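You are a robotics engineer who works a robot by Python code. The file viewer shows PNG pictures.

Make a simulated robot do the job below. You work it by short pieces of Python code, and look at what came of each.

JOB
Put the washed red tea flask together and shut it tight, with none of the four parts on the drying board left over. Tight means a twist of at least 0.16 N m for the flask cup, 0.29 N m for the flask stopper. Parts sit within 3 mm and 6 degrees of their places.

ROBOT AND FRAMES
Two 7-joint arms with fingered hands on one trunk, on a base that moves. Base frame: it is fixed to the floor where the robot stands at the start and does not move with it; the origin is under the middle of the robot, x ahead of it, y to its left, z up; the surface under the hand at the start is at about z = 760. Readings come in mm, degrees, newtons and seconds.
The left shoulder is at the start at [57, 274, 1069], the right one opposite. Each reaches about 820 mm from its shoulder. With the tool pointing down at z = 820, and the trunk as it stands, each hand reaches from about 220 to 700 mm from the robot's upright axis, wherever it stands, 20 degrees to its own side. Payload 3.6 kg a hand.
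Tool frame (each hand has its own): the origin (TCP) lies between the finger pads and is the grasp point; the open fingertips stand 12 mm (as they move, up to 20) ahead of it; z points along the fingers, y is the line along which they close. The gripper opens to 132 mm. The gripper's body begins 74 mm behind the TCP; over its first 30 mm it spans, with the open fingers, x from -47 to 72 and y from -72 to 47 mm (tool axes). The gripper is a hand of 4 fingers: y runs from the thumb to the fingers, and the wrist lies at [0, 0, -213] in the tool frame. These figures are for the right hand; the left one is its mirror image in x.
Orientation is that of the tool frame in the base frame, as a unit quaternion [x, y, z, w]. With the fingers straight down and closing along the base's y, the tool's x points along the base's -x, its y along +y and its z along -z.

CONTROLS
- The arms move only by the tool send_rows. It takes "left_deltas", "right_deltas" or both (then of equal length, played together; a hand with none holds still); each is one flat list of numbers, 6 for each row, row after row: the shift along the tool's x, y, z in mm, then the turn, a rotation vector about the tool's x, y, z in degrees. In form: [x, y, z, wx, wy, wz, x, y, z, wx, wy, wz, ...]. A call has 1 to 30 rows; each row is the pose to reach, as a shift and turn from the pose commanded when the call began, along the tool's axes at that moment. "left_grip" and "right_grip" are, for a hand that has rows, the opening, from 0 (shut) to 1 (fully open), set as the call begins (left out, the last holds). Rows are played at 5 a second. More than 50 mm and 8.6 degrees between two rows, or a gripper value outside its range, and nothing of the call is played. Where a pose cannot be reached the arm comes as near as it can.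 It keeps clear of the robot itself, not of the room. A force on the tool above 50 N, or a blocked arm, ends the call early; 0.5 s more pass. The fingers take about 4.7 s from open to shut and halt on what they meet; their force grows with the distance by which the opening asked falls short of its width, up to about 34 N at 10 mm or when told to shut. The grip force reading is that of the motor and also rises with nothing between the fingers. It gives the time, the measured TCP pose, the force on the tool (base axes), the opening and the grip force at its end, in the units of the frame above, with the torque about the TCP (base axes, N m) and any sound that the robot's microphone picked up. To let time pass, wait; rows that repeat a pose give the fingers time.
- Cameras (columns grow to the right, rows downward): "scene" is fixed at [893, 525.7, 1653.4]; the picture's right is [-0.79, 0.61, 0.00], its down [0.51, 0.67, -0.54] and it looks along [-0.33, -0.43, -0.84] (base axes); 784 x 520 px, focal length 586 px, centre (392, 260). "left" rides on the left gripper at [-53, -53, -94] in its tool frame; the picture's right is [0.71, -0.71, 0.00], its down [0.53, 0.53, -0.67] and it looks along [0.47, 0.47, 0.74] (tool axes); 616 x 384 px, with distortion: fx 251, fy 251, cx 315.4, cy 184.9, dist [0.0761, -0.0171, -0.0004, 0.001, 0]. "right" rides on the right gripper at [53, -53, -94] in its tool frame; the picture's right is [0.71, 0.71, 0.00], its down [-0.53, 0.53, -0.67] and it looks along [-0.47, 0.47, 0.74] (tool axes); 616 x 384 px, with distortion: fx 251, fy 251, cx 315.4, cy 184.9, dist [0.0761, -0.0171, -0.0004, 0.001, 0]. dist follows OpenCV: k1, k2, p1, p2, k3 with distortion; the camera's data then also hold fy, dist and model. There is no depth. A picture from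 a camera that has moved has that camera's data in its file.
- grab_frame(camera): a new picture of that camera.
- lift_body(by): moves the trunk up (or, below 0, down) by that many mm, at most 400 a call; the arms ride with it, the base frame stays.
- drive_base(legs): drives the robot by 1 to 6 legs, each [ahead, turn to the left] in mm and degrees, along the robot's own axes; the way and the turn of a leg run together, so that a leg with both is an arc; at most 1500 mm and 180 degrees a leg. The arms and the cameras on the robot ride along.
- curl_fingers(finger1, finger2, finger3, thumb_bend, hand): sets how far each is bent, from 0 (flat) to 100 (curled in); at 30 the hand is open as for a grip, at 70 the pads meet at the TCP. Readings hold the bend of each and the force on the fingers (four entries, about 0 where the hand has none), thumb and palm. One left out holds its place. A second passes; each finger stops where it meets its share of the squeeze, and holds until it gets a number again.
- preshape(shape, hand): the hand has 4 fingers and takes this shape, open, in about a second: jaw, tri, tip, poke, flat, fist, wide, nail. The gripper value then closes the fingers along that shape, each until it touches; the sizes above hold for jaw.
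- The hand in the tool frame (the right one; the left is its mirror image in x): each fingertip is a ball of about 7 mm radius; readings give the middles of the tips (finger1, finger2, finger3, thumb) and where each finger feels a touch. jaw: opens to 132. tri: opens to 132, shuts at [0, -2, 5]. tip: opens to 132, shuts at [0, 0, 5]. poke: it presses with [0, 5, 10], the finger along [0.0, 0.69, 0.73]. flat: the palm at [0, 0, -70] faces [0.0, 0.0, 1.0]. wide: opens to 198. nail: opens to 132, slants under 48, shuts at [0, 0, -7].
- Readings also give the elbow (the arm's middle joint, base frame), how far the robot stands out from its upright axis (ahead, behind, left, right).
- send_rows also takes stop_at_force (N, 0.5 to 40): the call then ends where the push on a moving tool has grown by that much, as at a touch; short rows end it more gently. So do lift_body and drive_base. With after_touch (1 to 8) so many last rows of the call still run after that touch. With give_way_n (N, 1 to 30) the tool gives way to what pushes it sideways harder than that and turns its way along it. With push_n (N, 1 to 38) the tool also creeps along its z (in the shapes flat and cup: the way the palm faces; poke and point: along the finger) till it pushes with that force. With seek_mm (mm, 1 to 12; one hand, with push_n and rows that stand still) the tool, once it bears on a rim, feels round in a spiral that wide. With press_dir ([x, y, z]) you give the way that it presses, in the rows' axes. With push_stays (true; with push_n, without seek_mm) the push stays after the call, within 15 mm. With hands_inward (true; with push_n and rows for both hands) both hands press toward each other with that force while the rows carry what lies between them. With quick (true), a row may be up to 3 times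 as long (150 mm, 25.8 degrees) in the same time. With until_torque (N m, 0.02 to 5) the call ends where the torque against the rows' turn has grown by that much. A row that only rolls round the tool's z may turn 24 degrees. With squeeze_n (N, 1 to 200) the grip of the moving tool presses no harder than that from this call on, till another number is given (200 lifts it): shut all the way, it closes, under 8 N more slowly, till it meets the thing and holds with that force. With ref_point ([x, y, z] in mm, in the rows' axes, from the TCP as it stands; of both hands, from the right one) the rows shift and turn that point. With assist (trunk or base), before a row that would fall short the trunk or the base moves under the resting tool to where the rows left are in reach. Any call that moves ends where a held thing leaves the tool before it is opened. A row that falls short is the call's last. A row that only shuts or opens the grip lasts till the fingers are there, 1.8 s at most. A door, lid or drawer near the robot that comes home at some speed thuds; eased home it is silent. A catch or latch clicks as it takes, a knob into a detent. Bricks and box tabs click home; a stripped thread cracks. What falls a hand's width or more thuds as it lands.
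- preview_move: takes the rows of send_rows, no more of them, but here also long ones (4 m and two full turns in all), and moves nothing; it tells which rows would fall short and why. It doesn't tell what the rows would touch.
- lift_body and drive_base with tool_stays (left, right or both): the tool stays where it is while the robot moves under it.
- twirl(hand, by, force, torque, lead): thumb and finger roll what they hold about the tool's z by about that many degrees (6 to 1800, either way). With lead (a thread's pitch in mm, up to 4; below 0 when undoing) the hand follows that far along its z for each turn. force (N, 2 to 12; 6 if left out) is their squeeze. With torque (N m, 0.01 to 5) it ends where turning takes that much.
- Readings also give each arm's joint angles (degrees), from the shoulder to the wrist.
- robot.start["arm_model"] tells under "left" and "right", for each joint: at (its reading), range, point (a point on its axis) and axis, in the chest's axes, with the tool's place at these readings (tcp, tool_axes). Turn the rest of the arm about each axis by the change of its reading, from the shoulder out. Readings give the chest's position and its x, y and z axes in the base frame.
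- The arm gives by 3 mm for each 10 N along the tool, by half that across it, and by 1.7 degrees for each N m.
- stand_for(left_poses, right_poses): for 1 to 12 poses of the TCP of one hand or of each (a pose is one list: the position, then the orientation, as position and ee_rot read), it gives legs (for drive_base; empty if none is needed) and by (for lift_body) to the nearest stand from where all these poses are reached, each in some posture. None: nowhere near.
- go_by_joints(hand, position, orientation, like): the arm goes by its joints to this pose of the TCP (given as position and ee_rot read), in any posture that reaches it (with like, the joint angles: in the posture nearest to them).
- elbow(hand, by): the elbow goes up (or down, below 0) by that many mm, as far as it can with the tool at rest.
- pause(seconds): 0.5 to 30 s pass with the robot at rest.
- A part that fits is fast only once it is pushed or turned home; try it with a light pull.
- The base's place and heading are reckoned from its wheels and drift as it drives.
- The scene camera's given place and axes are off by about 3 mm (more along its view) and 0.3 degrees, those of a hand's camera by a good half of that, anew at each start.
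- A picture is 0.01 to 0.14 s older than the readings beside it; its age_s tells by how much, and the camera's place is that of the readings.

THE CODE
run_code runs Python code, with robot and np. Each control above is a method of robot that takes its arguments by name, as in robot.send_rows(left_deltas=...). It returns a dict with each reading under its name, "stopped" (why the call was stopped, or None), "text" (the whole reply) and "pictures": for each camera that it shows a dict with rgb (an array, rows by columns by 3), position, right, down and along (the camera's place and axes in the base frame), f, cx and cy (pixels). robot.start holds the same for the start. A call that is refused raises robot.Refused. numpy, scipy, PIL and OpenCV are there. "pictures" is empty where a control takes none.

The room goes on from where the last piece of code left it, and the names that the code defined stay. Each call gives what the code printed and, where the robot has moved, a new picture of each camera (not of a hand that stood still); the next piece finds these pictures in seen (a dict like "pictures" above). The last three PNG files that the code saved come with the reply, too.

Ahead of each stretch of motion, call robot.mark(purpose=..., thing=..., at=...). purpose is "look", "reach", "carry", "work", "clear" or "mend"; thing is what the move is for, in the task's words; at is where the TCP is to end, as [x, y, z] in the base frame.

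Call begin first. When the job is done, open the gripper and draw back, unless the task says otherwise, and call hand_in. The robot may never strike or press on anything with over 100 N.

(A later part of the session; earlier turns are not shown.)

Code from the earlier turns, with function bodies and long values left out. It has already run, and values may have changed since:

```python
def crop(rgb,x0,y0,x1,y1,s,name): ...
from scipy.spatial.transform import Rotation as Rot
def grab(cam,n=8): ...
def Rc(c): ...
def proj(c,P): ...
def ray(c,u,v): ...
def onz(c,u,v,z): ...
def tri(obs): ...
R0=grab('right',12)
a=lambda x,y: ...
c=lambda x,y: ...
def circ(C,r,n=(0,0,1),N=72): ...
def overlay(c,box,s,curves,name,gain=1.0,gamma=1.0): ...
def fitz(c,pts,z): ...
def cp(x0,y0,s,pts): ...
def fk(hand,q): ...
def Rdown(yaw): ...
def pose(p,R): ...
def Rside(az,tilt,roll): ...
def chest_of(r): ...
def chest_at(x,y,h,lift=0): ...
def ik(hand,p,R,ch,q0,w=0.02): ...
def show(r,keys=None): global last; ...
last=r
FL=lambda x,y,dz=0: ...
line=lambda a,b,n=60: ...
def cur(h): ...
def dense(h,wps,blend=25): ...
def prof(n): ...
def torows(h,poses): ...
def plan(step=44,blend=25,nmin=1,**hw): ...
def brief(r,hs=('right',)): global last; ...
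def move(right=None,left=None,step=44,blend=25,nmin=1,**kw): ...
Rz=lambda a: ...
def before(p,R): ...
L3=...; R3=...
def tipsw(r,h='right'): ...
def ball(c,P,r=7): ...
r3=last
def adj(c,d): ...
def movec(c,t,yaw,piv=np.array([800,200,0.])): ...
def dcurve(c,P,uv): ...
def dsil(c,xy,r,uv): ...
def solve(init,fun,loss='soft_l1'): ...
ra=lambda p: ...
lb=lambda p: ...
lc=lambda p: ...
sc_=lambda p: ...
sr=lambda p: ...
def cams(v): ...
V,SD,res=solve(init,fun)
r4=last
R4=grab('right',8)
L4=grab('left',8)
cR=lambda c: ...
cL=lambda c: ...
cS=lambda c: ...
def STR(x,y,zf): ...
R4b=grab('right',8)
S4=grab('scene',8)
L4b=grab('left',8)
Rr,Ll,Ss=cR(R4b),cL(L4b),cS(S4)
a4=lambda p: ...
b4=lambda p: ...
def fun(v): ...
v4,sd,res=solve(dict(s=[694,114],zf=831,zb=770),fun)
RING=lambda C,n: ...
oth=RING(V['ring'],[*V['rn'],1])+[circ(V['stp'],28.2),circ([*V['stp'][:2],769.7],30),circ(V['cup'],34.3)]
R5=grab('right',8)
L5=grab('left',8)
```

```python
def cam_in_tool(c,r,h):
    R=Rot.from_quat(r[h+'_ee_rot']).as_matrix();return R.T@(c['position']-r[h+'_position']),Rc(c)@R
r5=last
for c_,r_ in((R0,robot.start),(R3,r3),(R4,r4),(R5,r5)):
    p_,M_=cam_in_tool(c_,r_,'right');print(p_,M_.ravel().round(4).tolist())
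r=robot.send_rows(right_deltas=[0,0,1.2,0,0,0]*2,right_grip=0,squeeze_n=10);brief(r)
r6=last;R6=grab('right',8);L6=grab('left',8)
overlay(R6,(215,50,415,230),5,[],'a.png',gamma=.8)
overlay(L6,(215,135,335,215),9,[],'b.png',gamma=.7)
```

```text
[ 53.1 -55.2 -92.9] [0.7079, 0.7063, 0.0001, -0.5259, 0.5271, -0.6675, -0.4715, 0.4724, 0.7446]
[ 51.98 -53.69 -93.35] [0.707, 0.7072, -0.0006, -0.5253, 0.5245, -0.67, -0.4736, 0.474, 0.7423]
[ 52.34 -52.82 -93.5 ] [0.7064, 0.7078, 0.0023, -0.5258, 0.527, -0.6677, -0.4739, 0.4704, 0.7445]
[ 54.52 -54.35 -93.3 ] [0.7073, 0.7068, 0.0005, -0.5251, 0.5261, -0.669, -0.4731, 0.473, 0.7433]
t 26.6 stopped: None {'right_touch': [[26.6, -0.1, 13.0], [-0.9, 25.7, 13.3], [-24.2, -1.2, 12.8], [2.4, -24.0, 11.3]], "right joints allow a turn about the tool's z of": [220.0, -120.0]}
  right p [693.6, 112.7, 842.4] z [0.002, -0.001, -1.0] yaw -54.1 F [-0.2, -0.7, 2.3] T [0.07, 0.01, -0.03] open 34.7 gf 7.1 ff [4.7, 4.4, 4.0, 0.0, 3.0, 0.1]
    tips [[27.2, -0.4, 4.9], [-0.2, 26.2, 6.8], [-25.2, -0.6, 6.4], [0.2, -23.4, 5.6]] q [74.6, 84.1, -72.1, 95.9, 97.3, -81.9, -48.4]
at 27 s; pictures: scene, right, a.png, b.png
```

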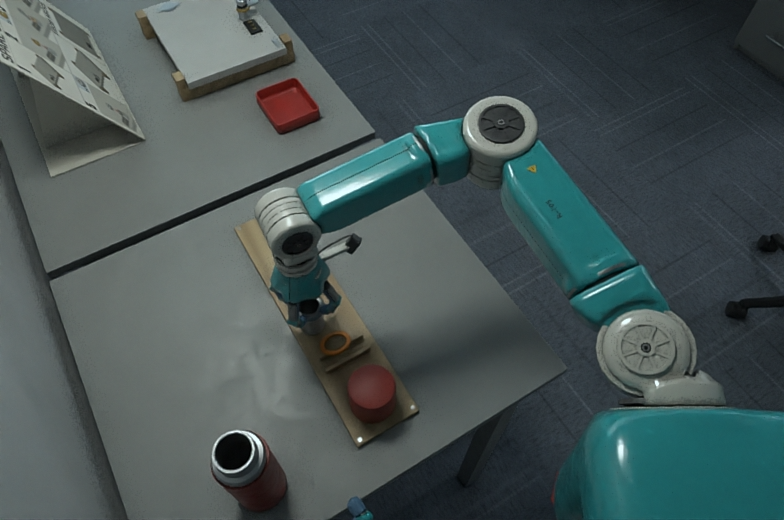

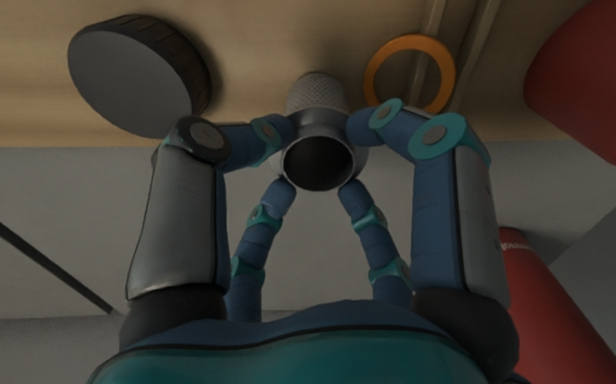

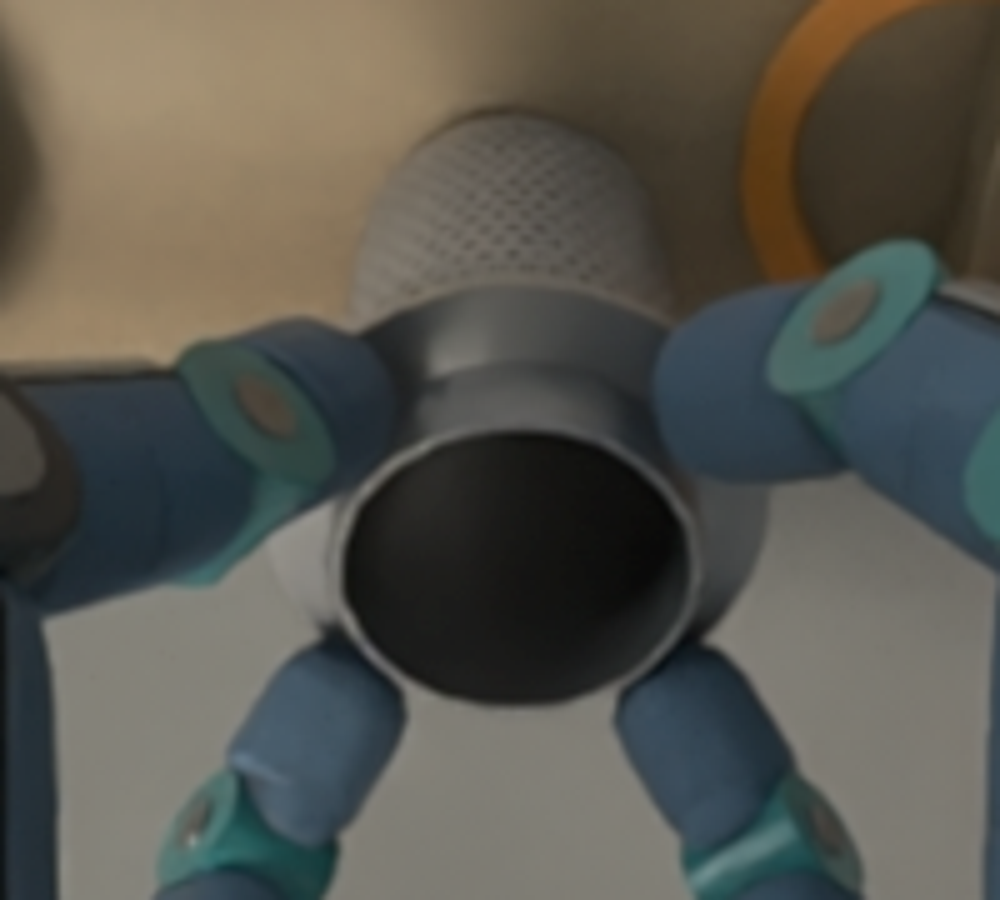

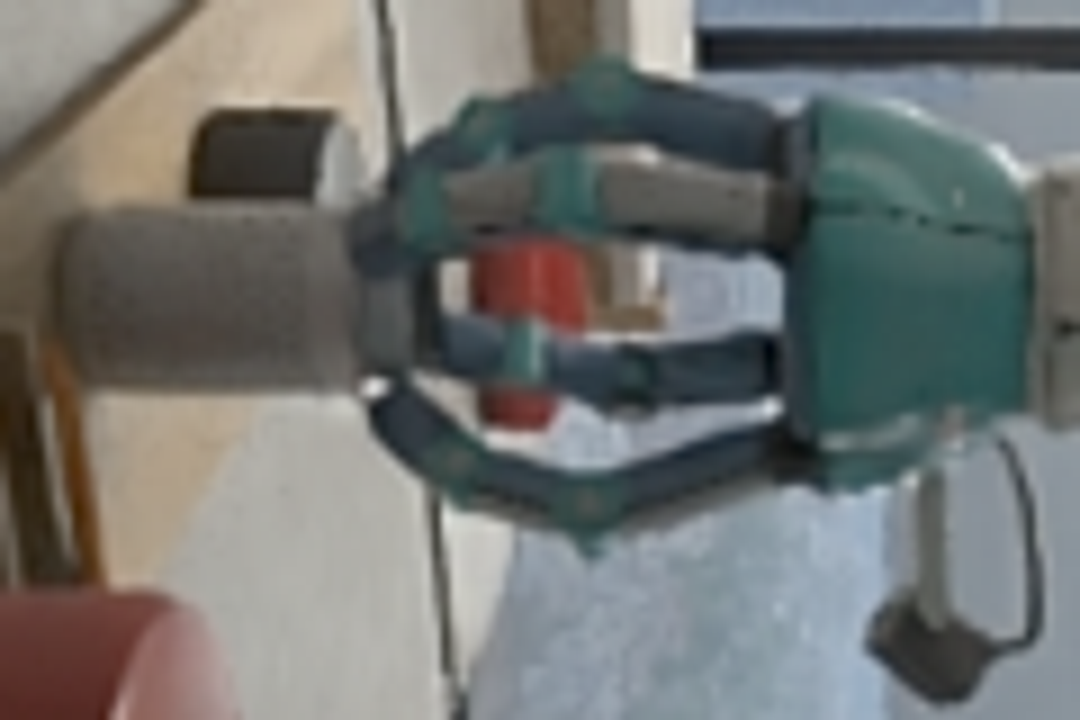

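```python
robot.mark(purpose='carry',thing='tea strainer',at=[895.9,275.4,961])
p,R=cur('right')
r=move(right=[(p+[0,0,25],None)],step=10)
print(r.get('right_touch'))
R7=grab('right',8);L7=grab('left',8)
overlay(R7,(215,50,415,230),5,[],'a.png',gamma=.8)
overlay(L7,(215,135,335,215),9,[],'b.png',gamma=.7)
```

```text
t 27.9 stopped: None {'right_touch': [[20.7, 0.1, 4.2], [1.3, 25.8, 13.1], [-23.3, -1.1, 12.6], [1.7, -25.1, 12.1]], "right joints allow a turn about the tool's z of": [220.0, -120.0]}
  right p [691.2, 113.2, 866.8] z [0.0, 0.0, -1.0] yaw -54.1 F [-1.3, 0.5, -0.4] T [-0.02, -0.01, -0.02] open 35.2 gf 9.8 ff [8.4, 8.3, 7.4, 0.0, 7.7, 0.0]
    tips [[23.7, 0.2, 5.6], [-0.2, 26.2, 6.8], [-24.3, -1.2, 6.0], [-0.2, -24.3, 5.0]] q [76.5, 85.1, -70.7, 95.9, 98.6, -85.0, -48.5]
[[20.7, 0.1, 4.2], [1.3, 25.8, 13.1], [-23.3, -1.1, 12.6], [1.7, -25.1, 12.1]]
at 28 s; pictures: scene, right, a.png, b.png
```

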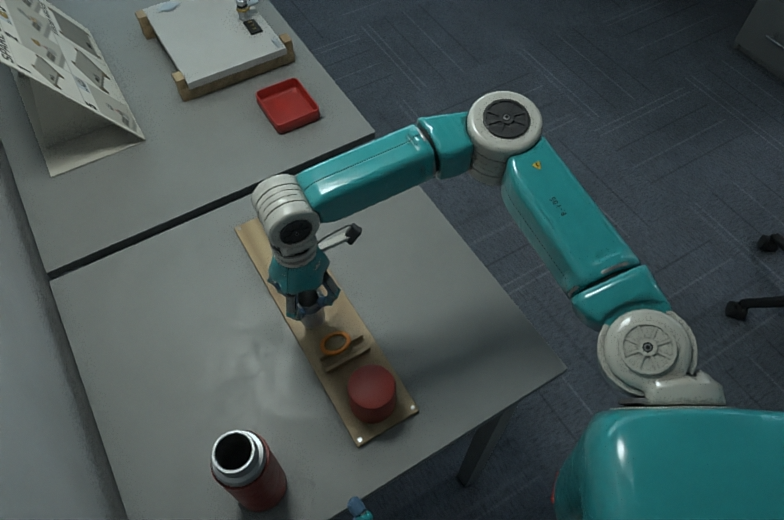

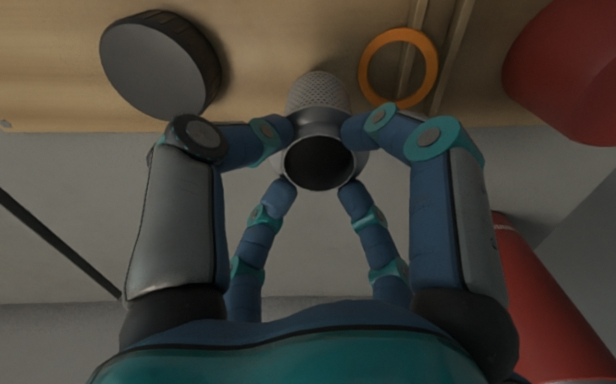

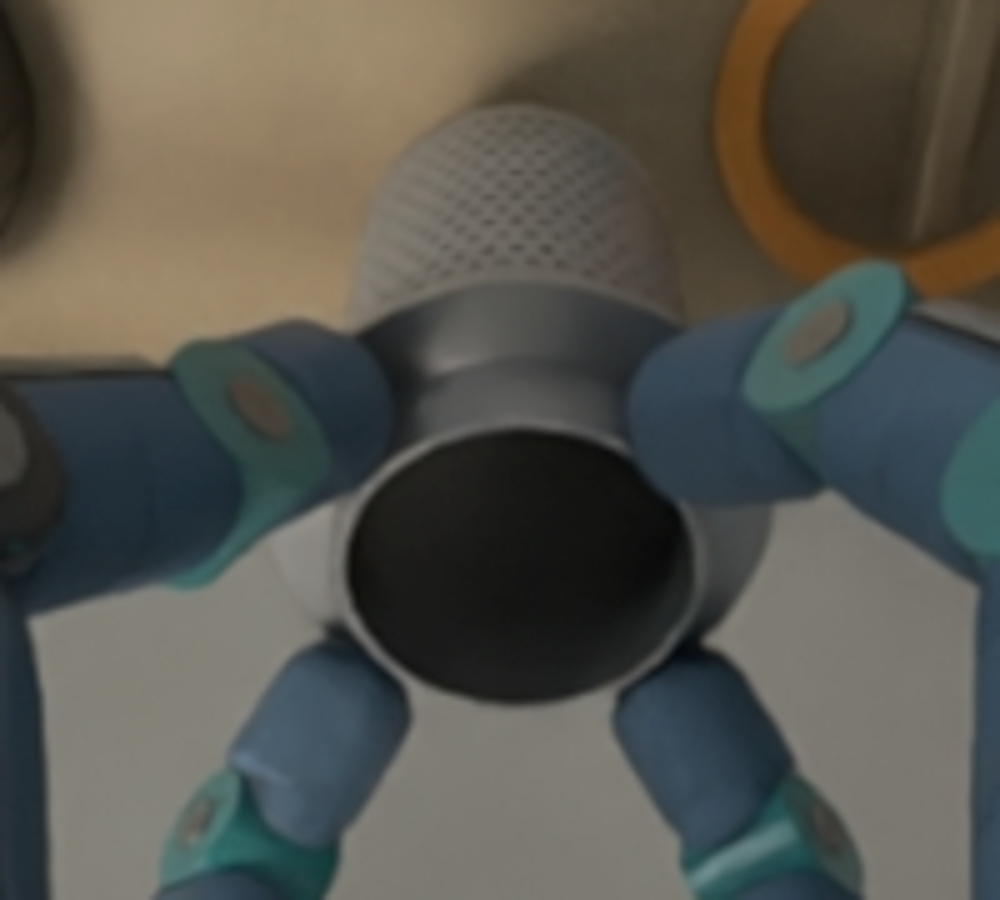

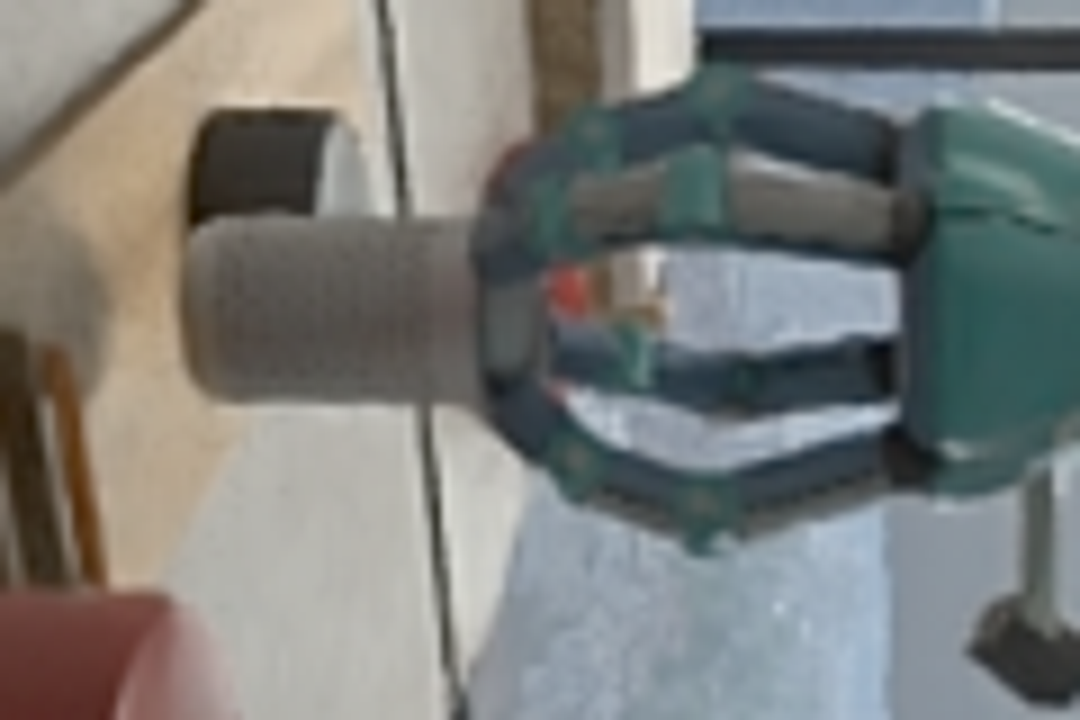

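```python
r7=last
W=[((720,135,965),Rdown(-54)),((825,220,1040),None),((895.9,275.4,1040),None),((895.9,275.4,1029),None)]
t=robot.preview_move(**plan(right=W,step=40,blend=40))['text'];print(t)
if t.startswith('every'):
    r=move(right=W,step=40,blend=40)
    r8=last;R8=grab('right',8);L8=grab('left',8)
    FLK=lambda F:[circ(F,25.35),circ(F,21.7),circ([*F[:2],924],32.3),circ([*F[:2],908],35.35)]
    overlay(cR(R8),(215,30,415,210),5,FLK(V['fla']),'a.png',gamma=.8)
    overlay(cL(L8),(270,5,440,115),7,FLK(V['fla']),'b.png',gamma=.7)
```

```text
every row is in reach
right fingertips at the last pose, as now bent (base frame): [[882.0, 295.0, 1024.0], [917.0, 291.0, 1023.0], [910.0, 256.0, 1023.0], [877.0, 262.0, 1024.0]]
t 30.9 stopped: None {'right_touch': [[20.0, -0.8, 4.5], [1.0, 25.4, 14.0], [-24.0, -1.1, 13.2], [2.4, -24.8, 12.0]], "right joints allow a turn about the tool's z of": [200.0, -150.0]}
  right p [895.7, 278.1, 1030.3] z [0.0, 0.0, -1.0] yaw -54.1 F [0.4, -0.2, -0.6] T [-0.01, -0.02, 0.02] open 35.6 gf 10.1 ff [8.7, 9.1, 8.1, 0.0, 8.8, 0.0]
    tips [[23.7, 0.2, 5.6], [-0.2, 26.2, 6.8], [-24.3, -1.2, 6.0], [-0.2, -24.3, 5.0]] q [106.4, 50.6, -71.1, 78.4, 106.6, -103.4, -23.2]
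at 31 s; pictures: scene, right, a.png, b.png
```

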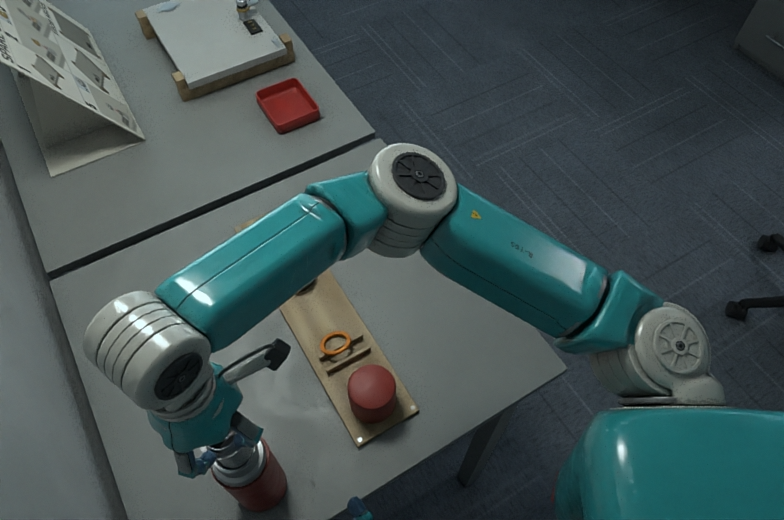

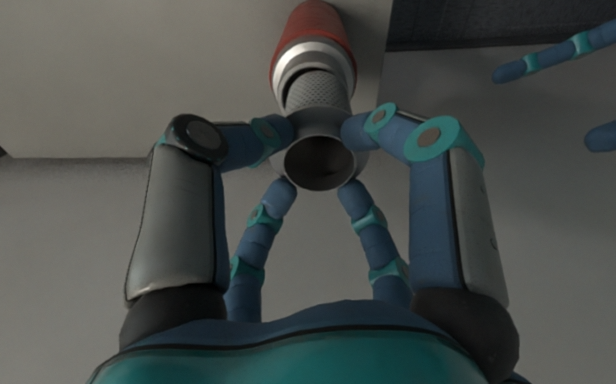

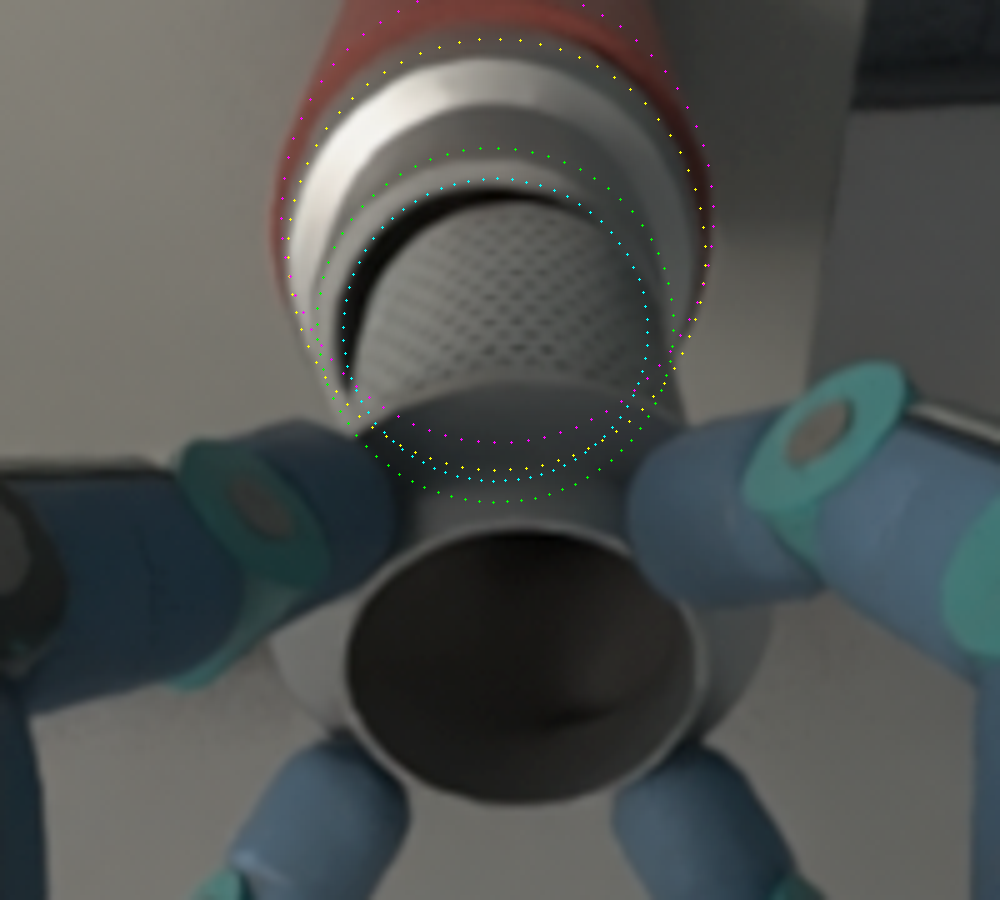

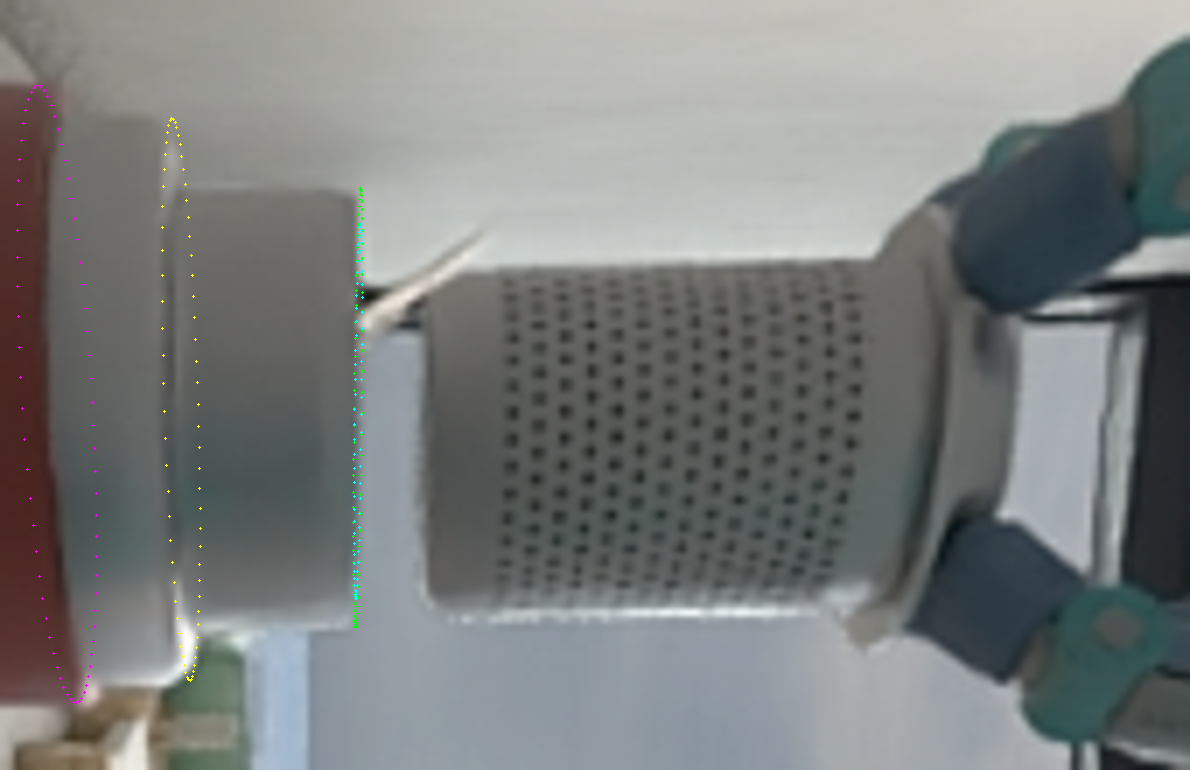

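```python
def dax(c,A,B,r,uv):
    A=np.array(A,float);a=np.array(B)-A;a/=np.linalg.norm(a);o=[]
    for u in uv:
        n=np.cross(ray(c,*u),a);n/=np.linalg.norm(n);v=A-c['position'];o.append((abs(n@v)-r)*c['f']/(v@c['along']))
    return np.array(o)
Rr,Ll=cR(R8),cL(L8)
a8=lambda p:cp(215,30,5,p);b8=lambda p:cp(270,5,7,p)
def fun(v):
    F=v['F'];B=v['B'];n=np.array([*v['n'],1]);n/=np.linalg.norm(n)
    return [dcurve(Rr,circ(F,v['ri']),a8([(490,187),(420,207),(360,265),(336,340),(560,203)])),dcurve(Rr,circ(F,25.35),a8([(490,157),(400,185),(335,260),(313,340),(580,185)])),
     dcurve(Rr,circ([*F[:2],F[2]-38],35.35),a8([(269,225),(715,230)])),
     3*dsil(Ll,F[:2],25.35,b8([(250,189),(330,189),(260,629),(330,629)])),3*(proj(Ll,F)[0,0]-b8([(358,410)])[0][0]),
     3*dax(Ll,B,B+n,v['rs'],b8([(450,269),(850,260),(470,621),(800,614)])),dcurve(Ll,circ(B,v['rs'],n),b8([(418,450),(430,450)])),
     dcurve(Rr,circ(B,v['rs'],n),a8([(515,204),(450,222),(400,260),(590,227)])),dax(Rr,B,B+n,v['rs'],a8([(357,360),(353,420),(672,350),(682,410)])),
     dcurve(Rr,circ(B+n*v['h'],16.3,n),a8([(520,529),(347,660),(695,660),(520,803),(400,565),(640,565),(400,765),(640,765)]))]
v8,sd,res=solve(dict(F=V['fla'],ri=21.7,B=[894,278,956],n=[0,0],rs=20,h=69),fun);print(v8,res.fun.round(1))
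print('offset',v8['F']-v8['B'],'tilt deg',np.degrees(v8['n']),last['right_position'],cam_in_tool(R8,last,'right')[0])
```

```text
{'F': array([895.88, 274.83, 947.36]), 'ri': np.float64(21.056269800971517), 'B': array([893.12, 279.04, 958.49]), 'n': array([ 0., -0.]), 'rs': np.float64(20.096147827027195), 'h': np.float64(70.65152870943376)} [-0.2 -0.5  0.   1.7 -0.  -1.5 -1.8 -1.6  0.2 -2.   1.7  0.8 -0.3 -0.2
  1.1  1.1  0.7 -0.4  0.6  3.   1.8 -2.4 -0.7 -1.8 -1.8 -0.8 -2.6  1.
 -0.4 -0.3 -0.7 -0.4 -0.1  0.2 -0.2  0.1 -0.1 -0.2 -0.1]
offset [  2.76  -4.21 -11.13] tilt deg [ 0.2  -0.23] [895.7, 278.1, 1030.3] [ 52.02 -54.31 -94.3 ]
at 31 s; pictures: none, as the robot has not moved
```

```python
def rel(d,h='right',**kw):
    p,R=cur(h);return move(**{h:[(p+np.array(d,float),None)]},**kw)
r=rel([3.0,-4.0,-7],step=6)
r9=last;R9=grab('right',8);L9=grab('left',8)
overlay(R9,(255,25,375,135),9,[],'a.png',gamma=.8)
F=v8['F']
overlay(cL(L9),(290,20,400,110),10,[circ(F,25.35),circ(F+[0,0,10],20.1),circ(F+[0,0,45],20.1)],'b.png',gamma=.7)
print(L8['position'],L9['position'],L3['position'])
```

```text
t 31.6 stopped: None {'right_touch': [[19.4, 0.0, 4.7], [0.9, 24.9, 12.9], [-24.2, -0.9, 12.4], [1.9, -25.4, 12.3]], "right joints allow a turn about the tool's z of": [200.0, -150.0]}
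  right p [898.1, 272.9, 1023.0] z [0.0, 0.0, -1.0] yaw -54.0 F [0.4, 0.0, -0.9] T [-0.01, 0.0, 0.01] open 35.6 gf 9.8 ff [8.8, 9.0, 8.0, 0.1, 8.8, 0.0]
    tips [[23.7, 0.2, 5.6], [-0.2, 26.2, 6.8], [-24.3, -1.2, 6.0], [-0.2, -24.3, 5.0]] q [105.7, 50.0, -71.3, 77.2, 105.9, -102.9, -24.3]
[935.1 534.5 940.3] [935.3 534.5 940.2] [935.2 534.7 940.2]
at 32 s; pictures: scene, right, a.png, b.png
```

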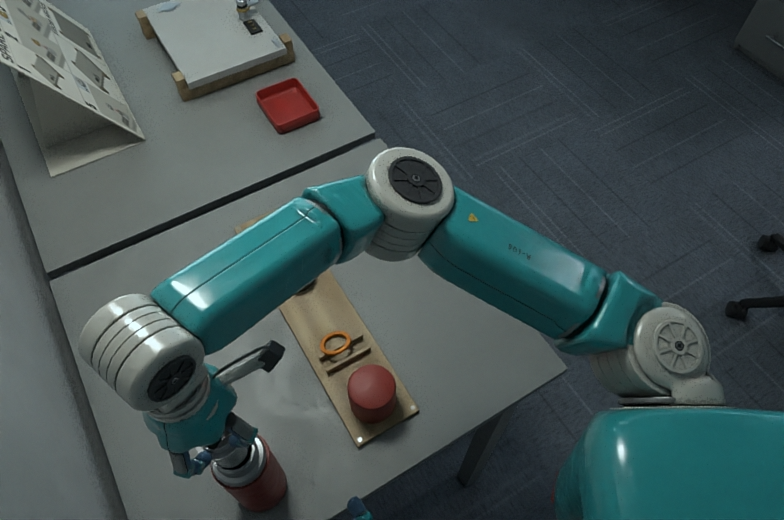

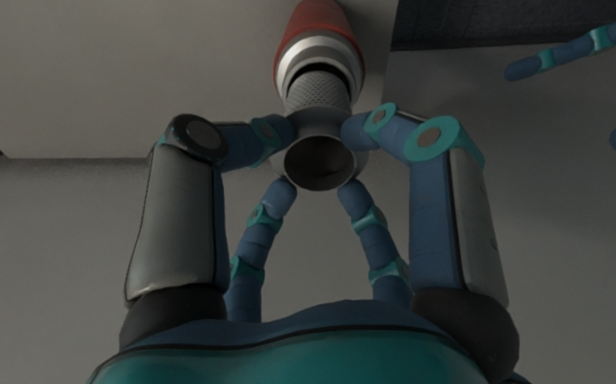

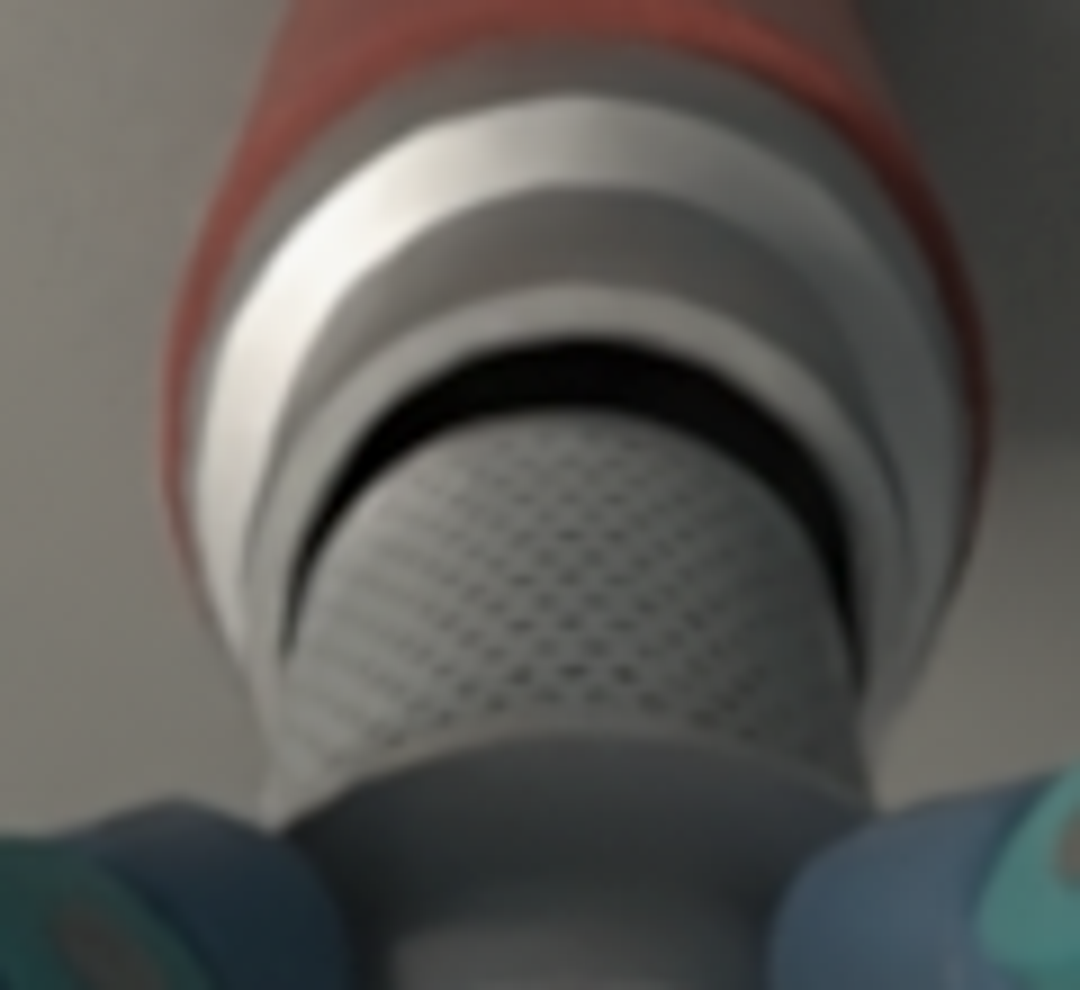

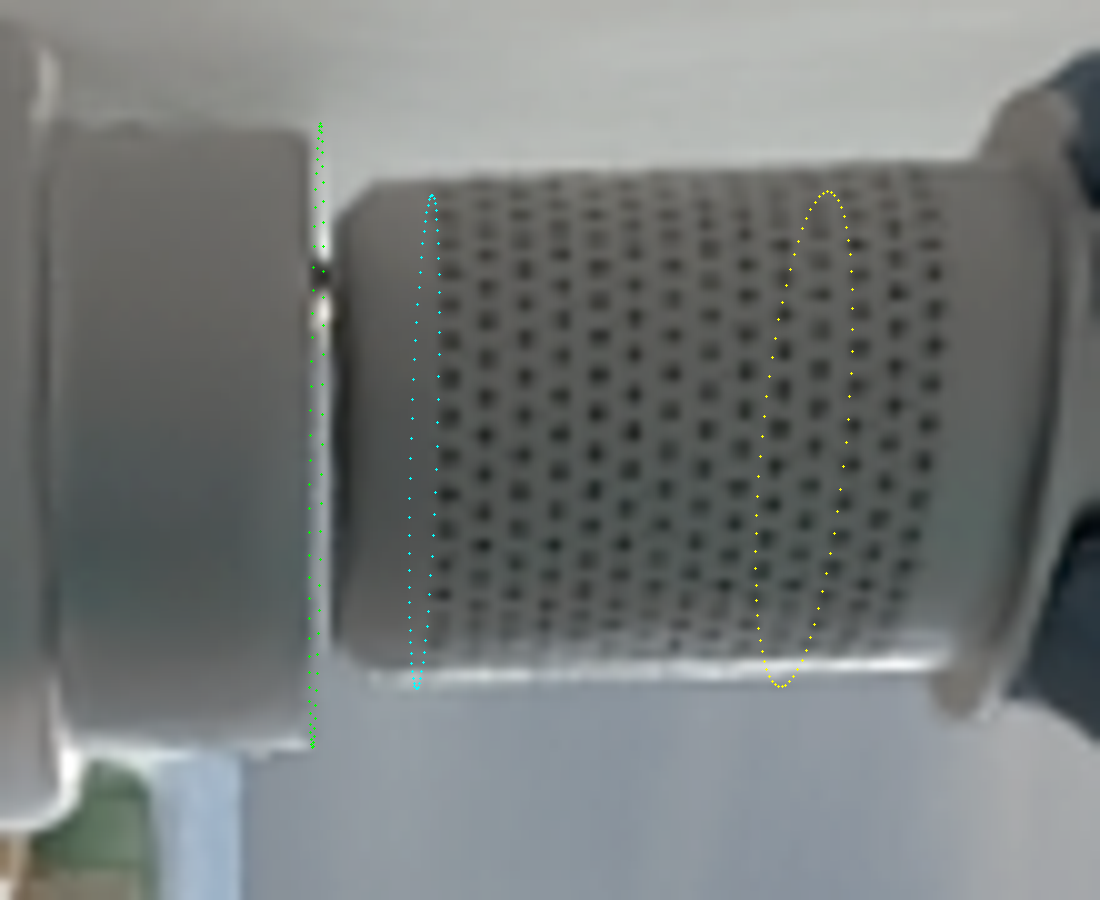

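```python
p,R=cur('right');q=p+[-1.3,0.6,0]
zs=[-2,-7,-12,-17,-22,-27,-32,-37,-42,-47,-52,-56,-58.5,-60,-61,-62,-63,-64]
r=robot.send_rows(right_deltas=torows('right',[(q+[0,0,z],R) for z in zs]),stop_at_force=3.5);brief(r)
r10=last;R10=grab('right',8);L10=grab('left',8)
overlay(R10,(215,30,415,210),5,[],'a.png',gamma=.8)
overlay(cL(L10),(265,10,375,115),9,FLK(F),'b.png',gamma=.7)
```

```text
t 35.5 stopped: None {'right_touch': [[19.7, -0.1, 4.6], [1.1, 24.8, 12.7], [-24.8, -0.3, 13.1], [2.2, -24.6, 11.7]], "right joints allow a turn about the tool's z of": [200.0, -150.0]}
  right p [897.7, 271.8, 960.3] z [0.002, -0.001, -1.0] yaw -54.0 F [0.4, 0.1, 3.2] T [0.01, -0.1, 0.0] open 35.4 gf 9.9 ff [8.9, 9.7, 8.5, 0.0, 9.0, 0.1]
    tips [[23.7, 0.2, 5.6], [-0.2, 26.2, 6.8], [-24.3, -1.2, 6.0], [-0.2, -24.3, 5.0]] q [100.1, 51.2, -73.8, 83.6, 103.0, -95.8, -22.0]
at 36 s; pictures: scene, right, a.png, b.png
```

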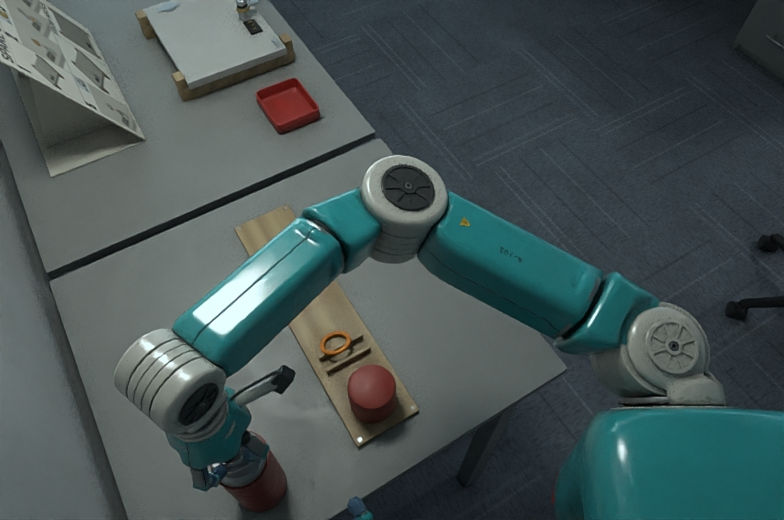

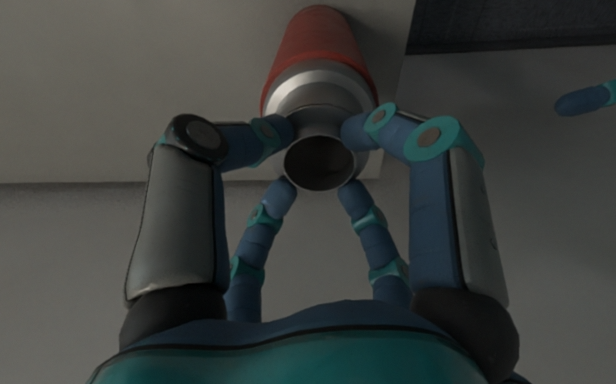

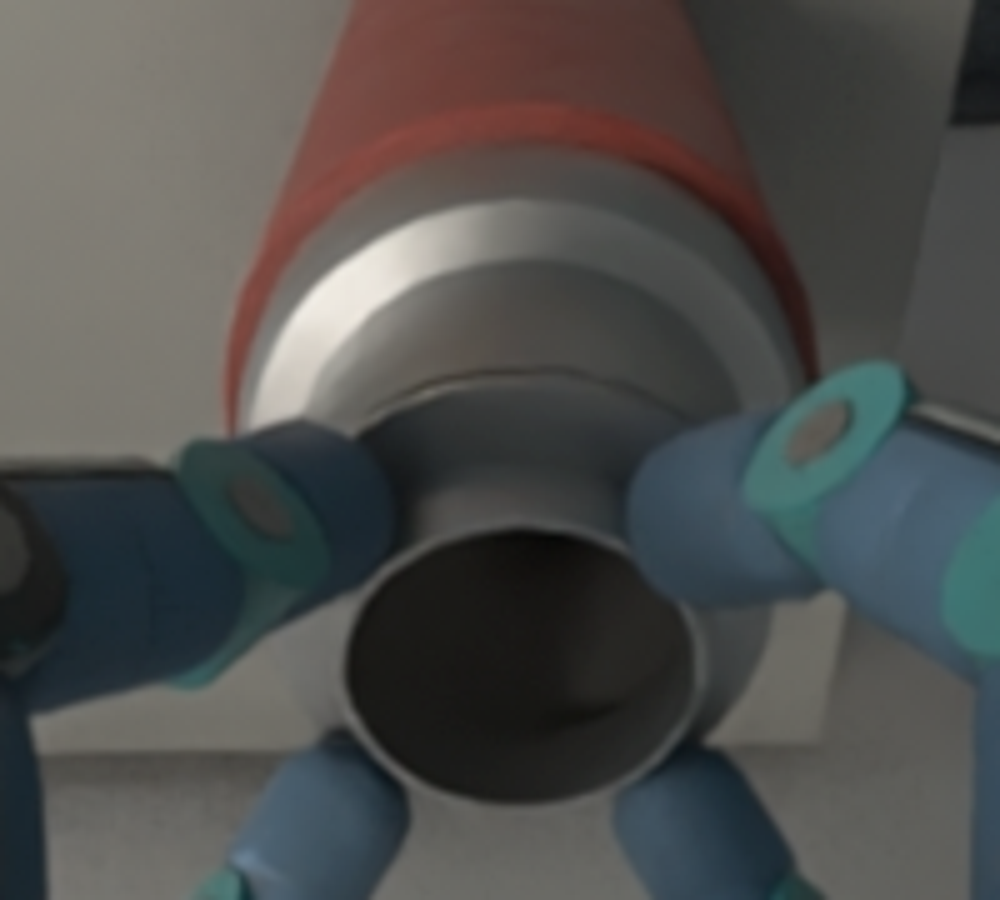

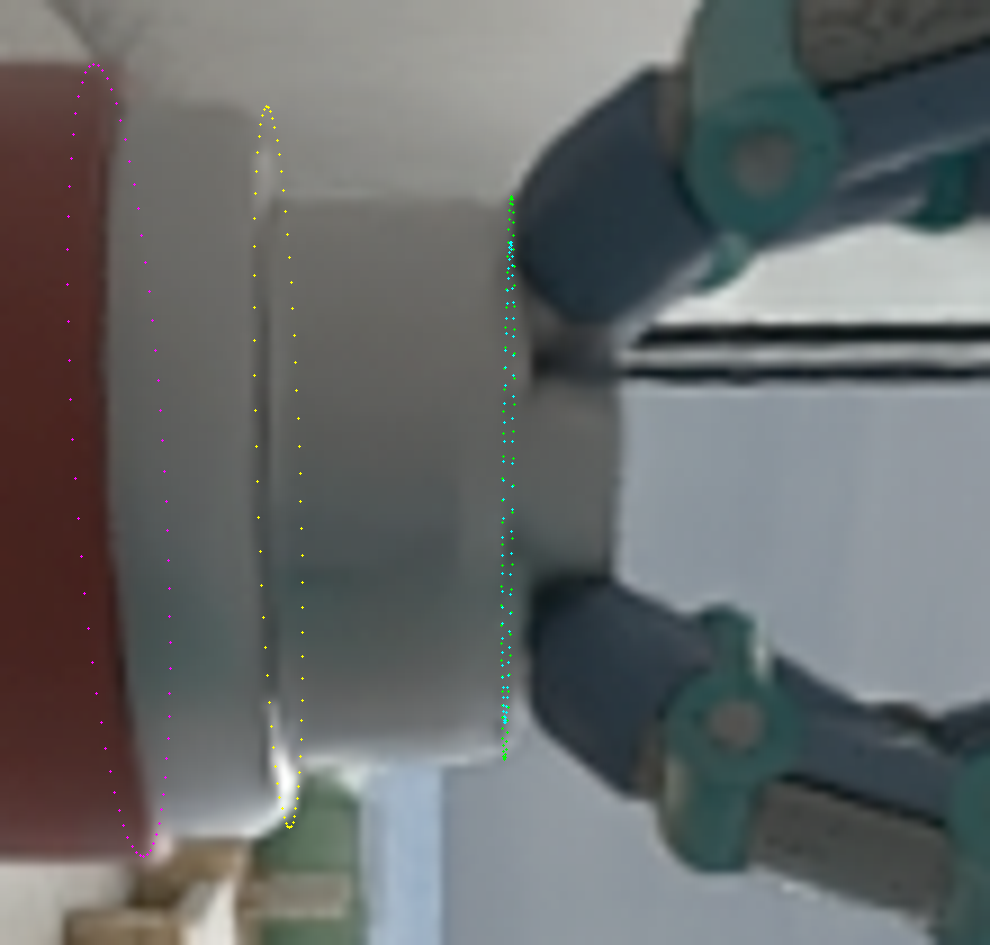

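```python
from scipy.ndimage import map_coordinates,gaussian_filter
overlay(cR(R7),(345,0,485,120),8,[],'a.png',gamma=.6)
overlay(cL(L8),(198,162,242,206),22,[],'b.png',gamma=.6)
Sx=grab('scene',16)
overlay(cS(Sx),(312,322,378,380),16,[],'c.png',gamma=.7)
```

```text
at 36 s; pictures: a.png, b.png, c.png
```

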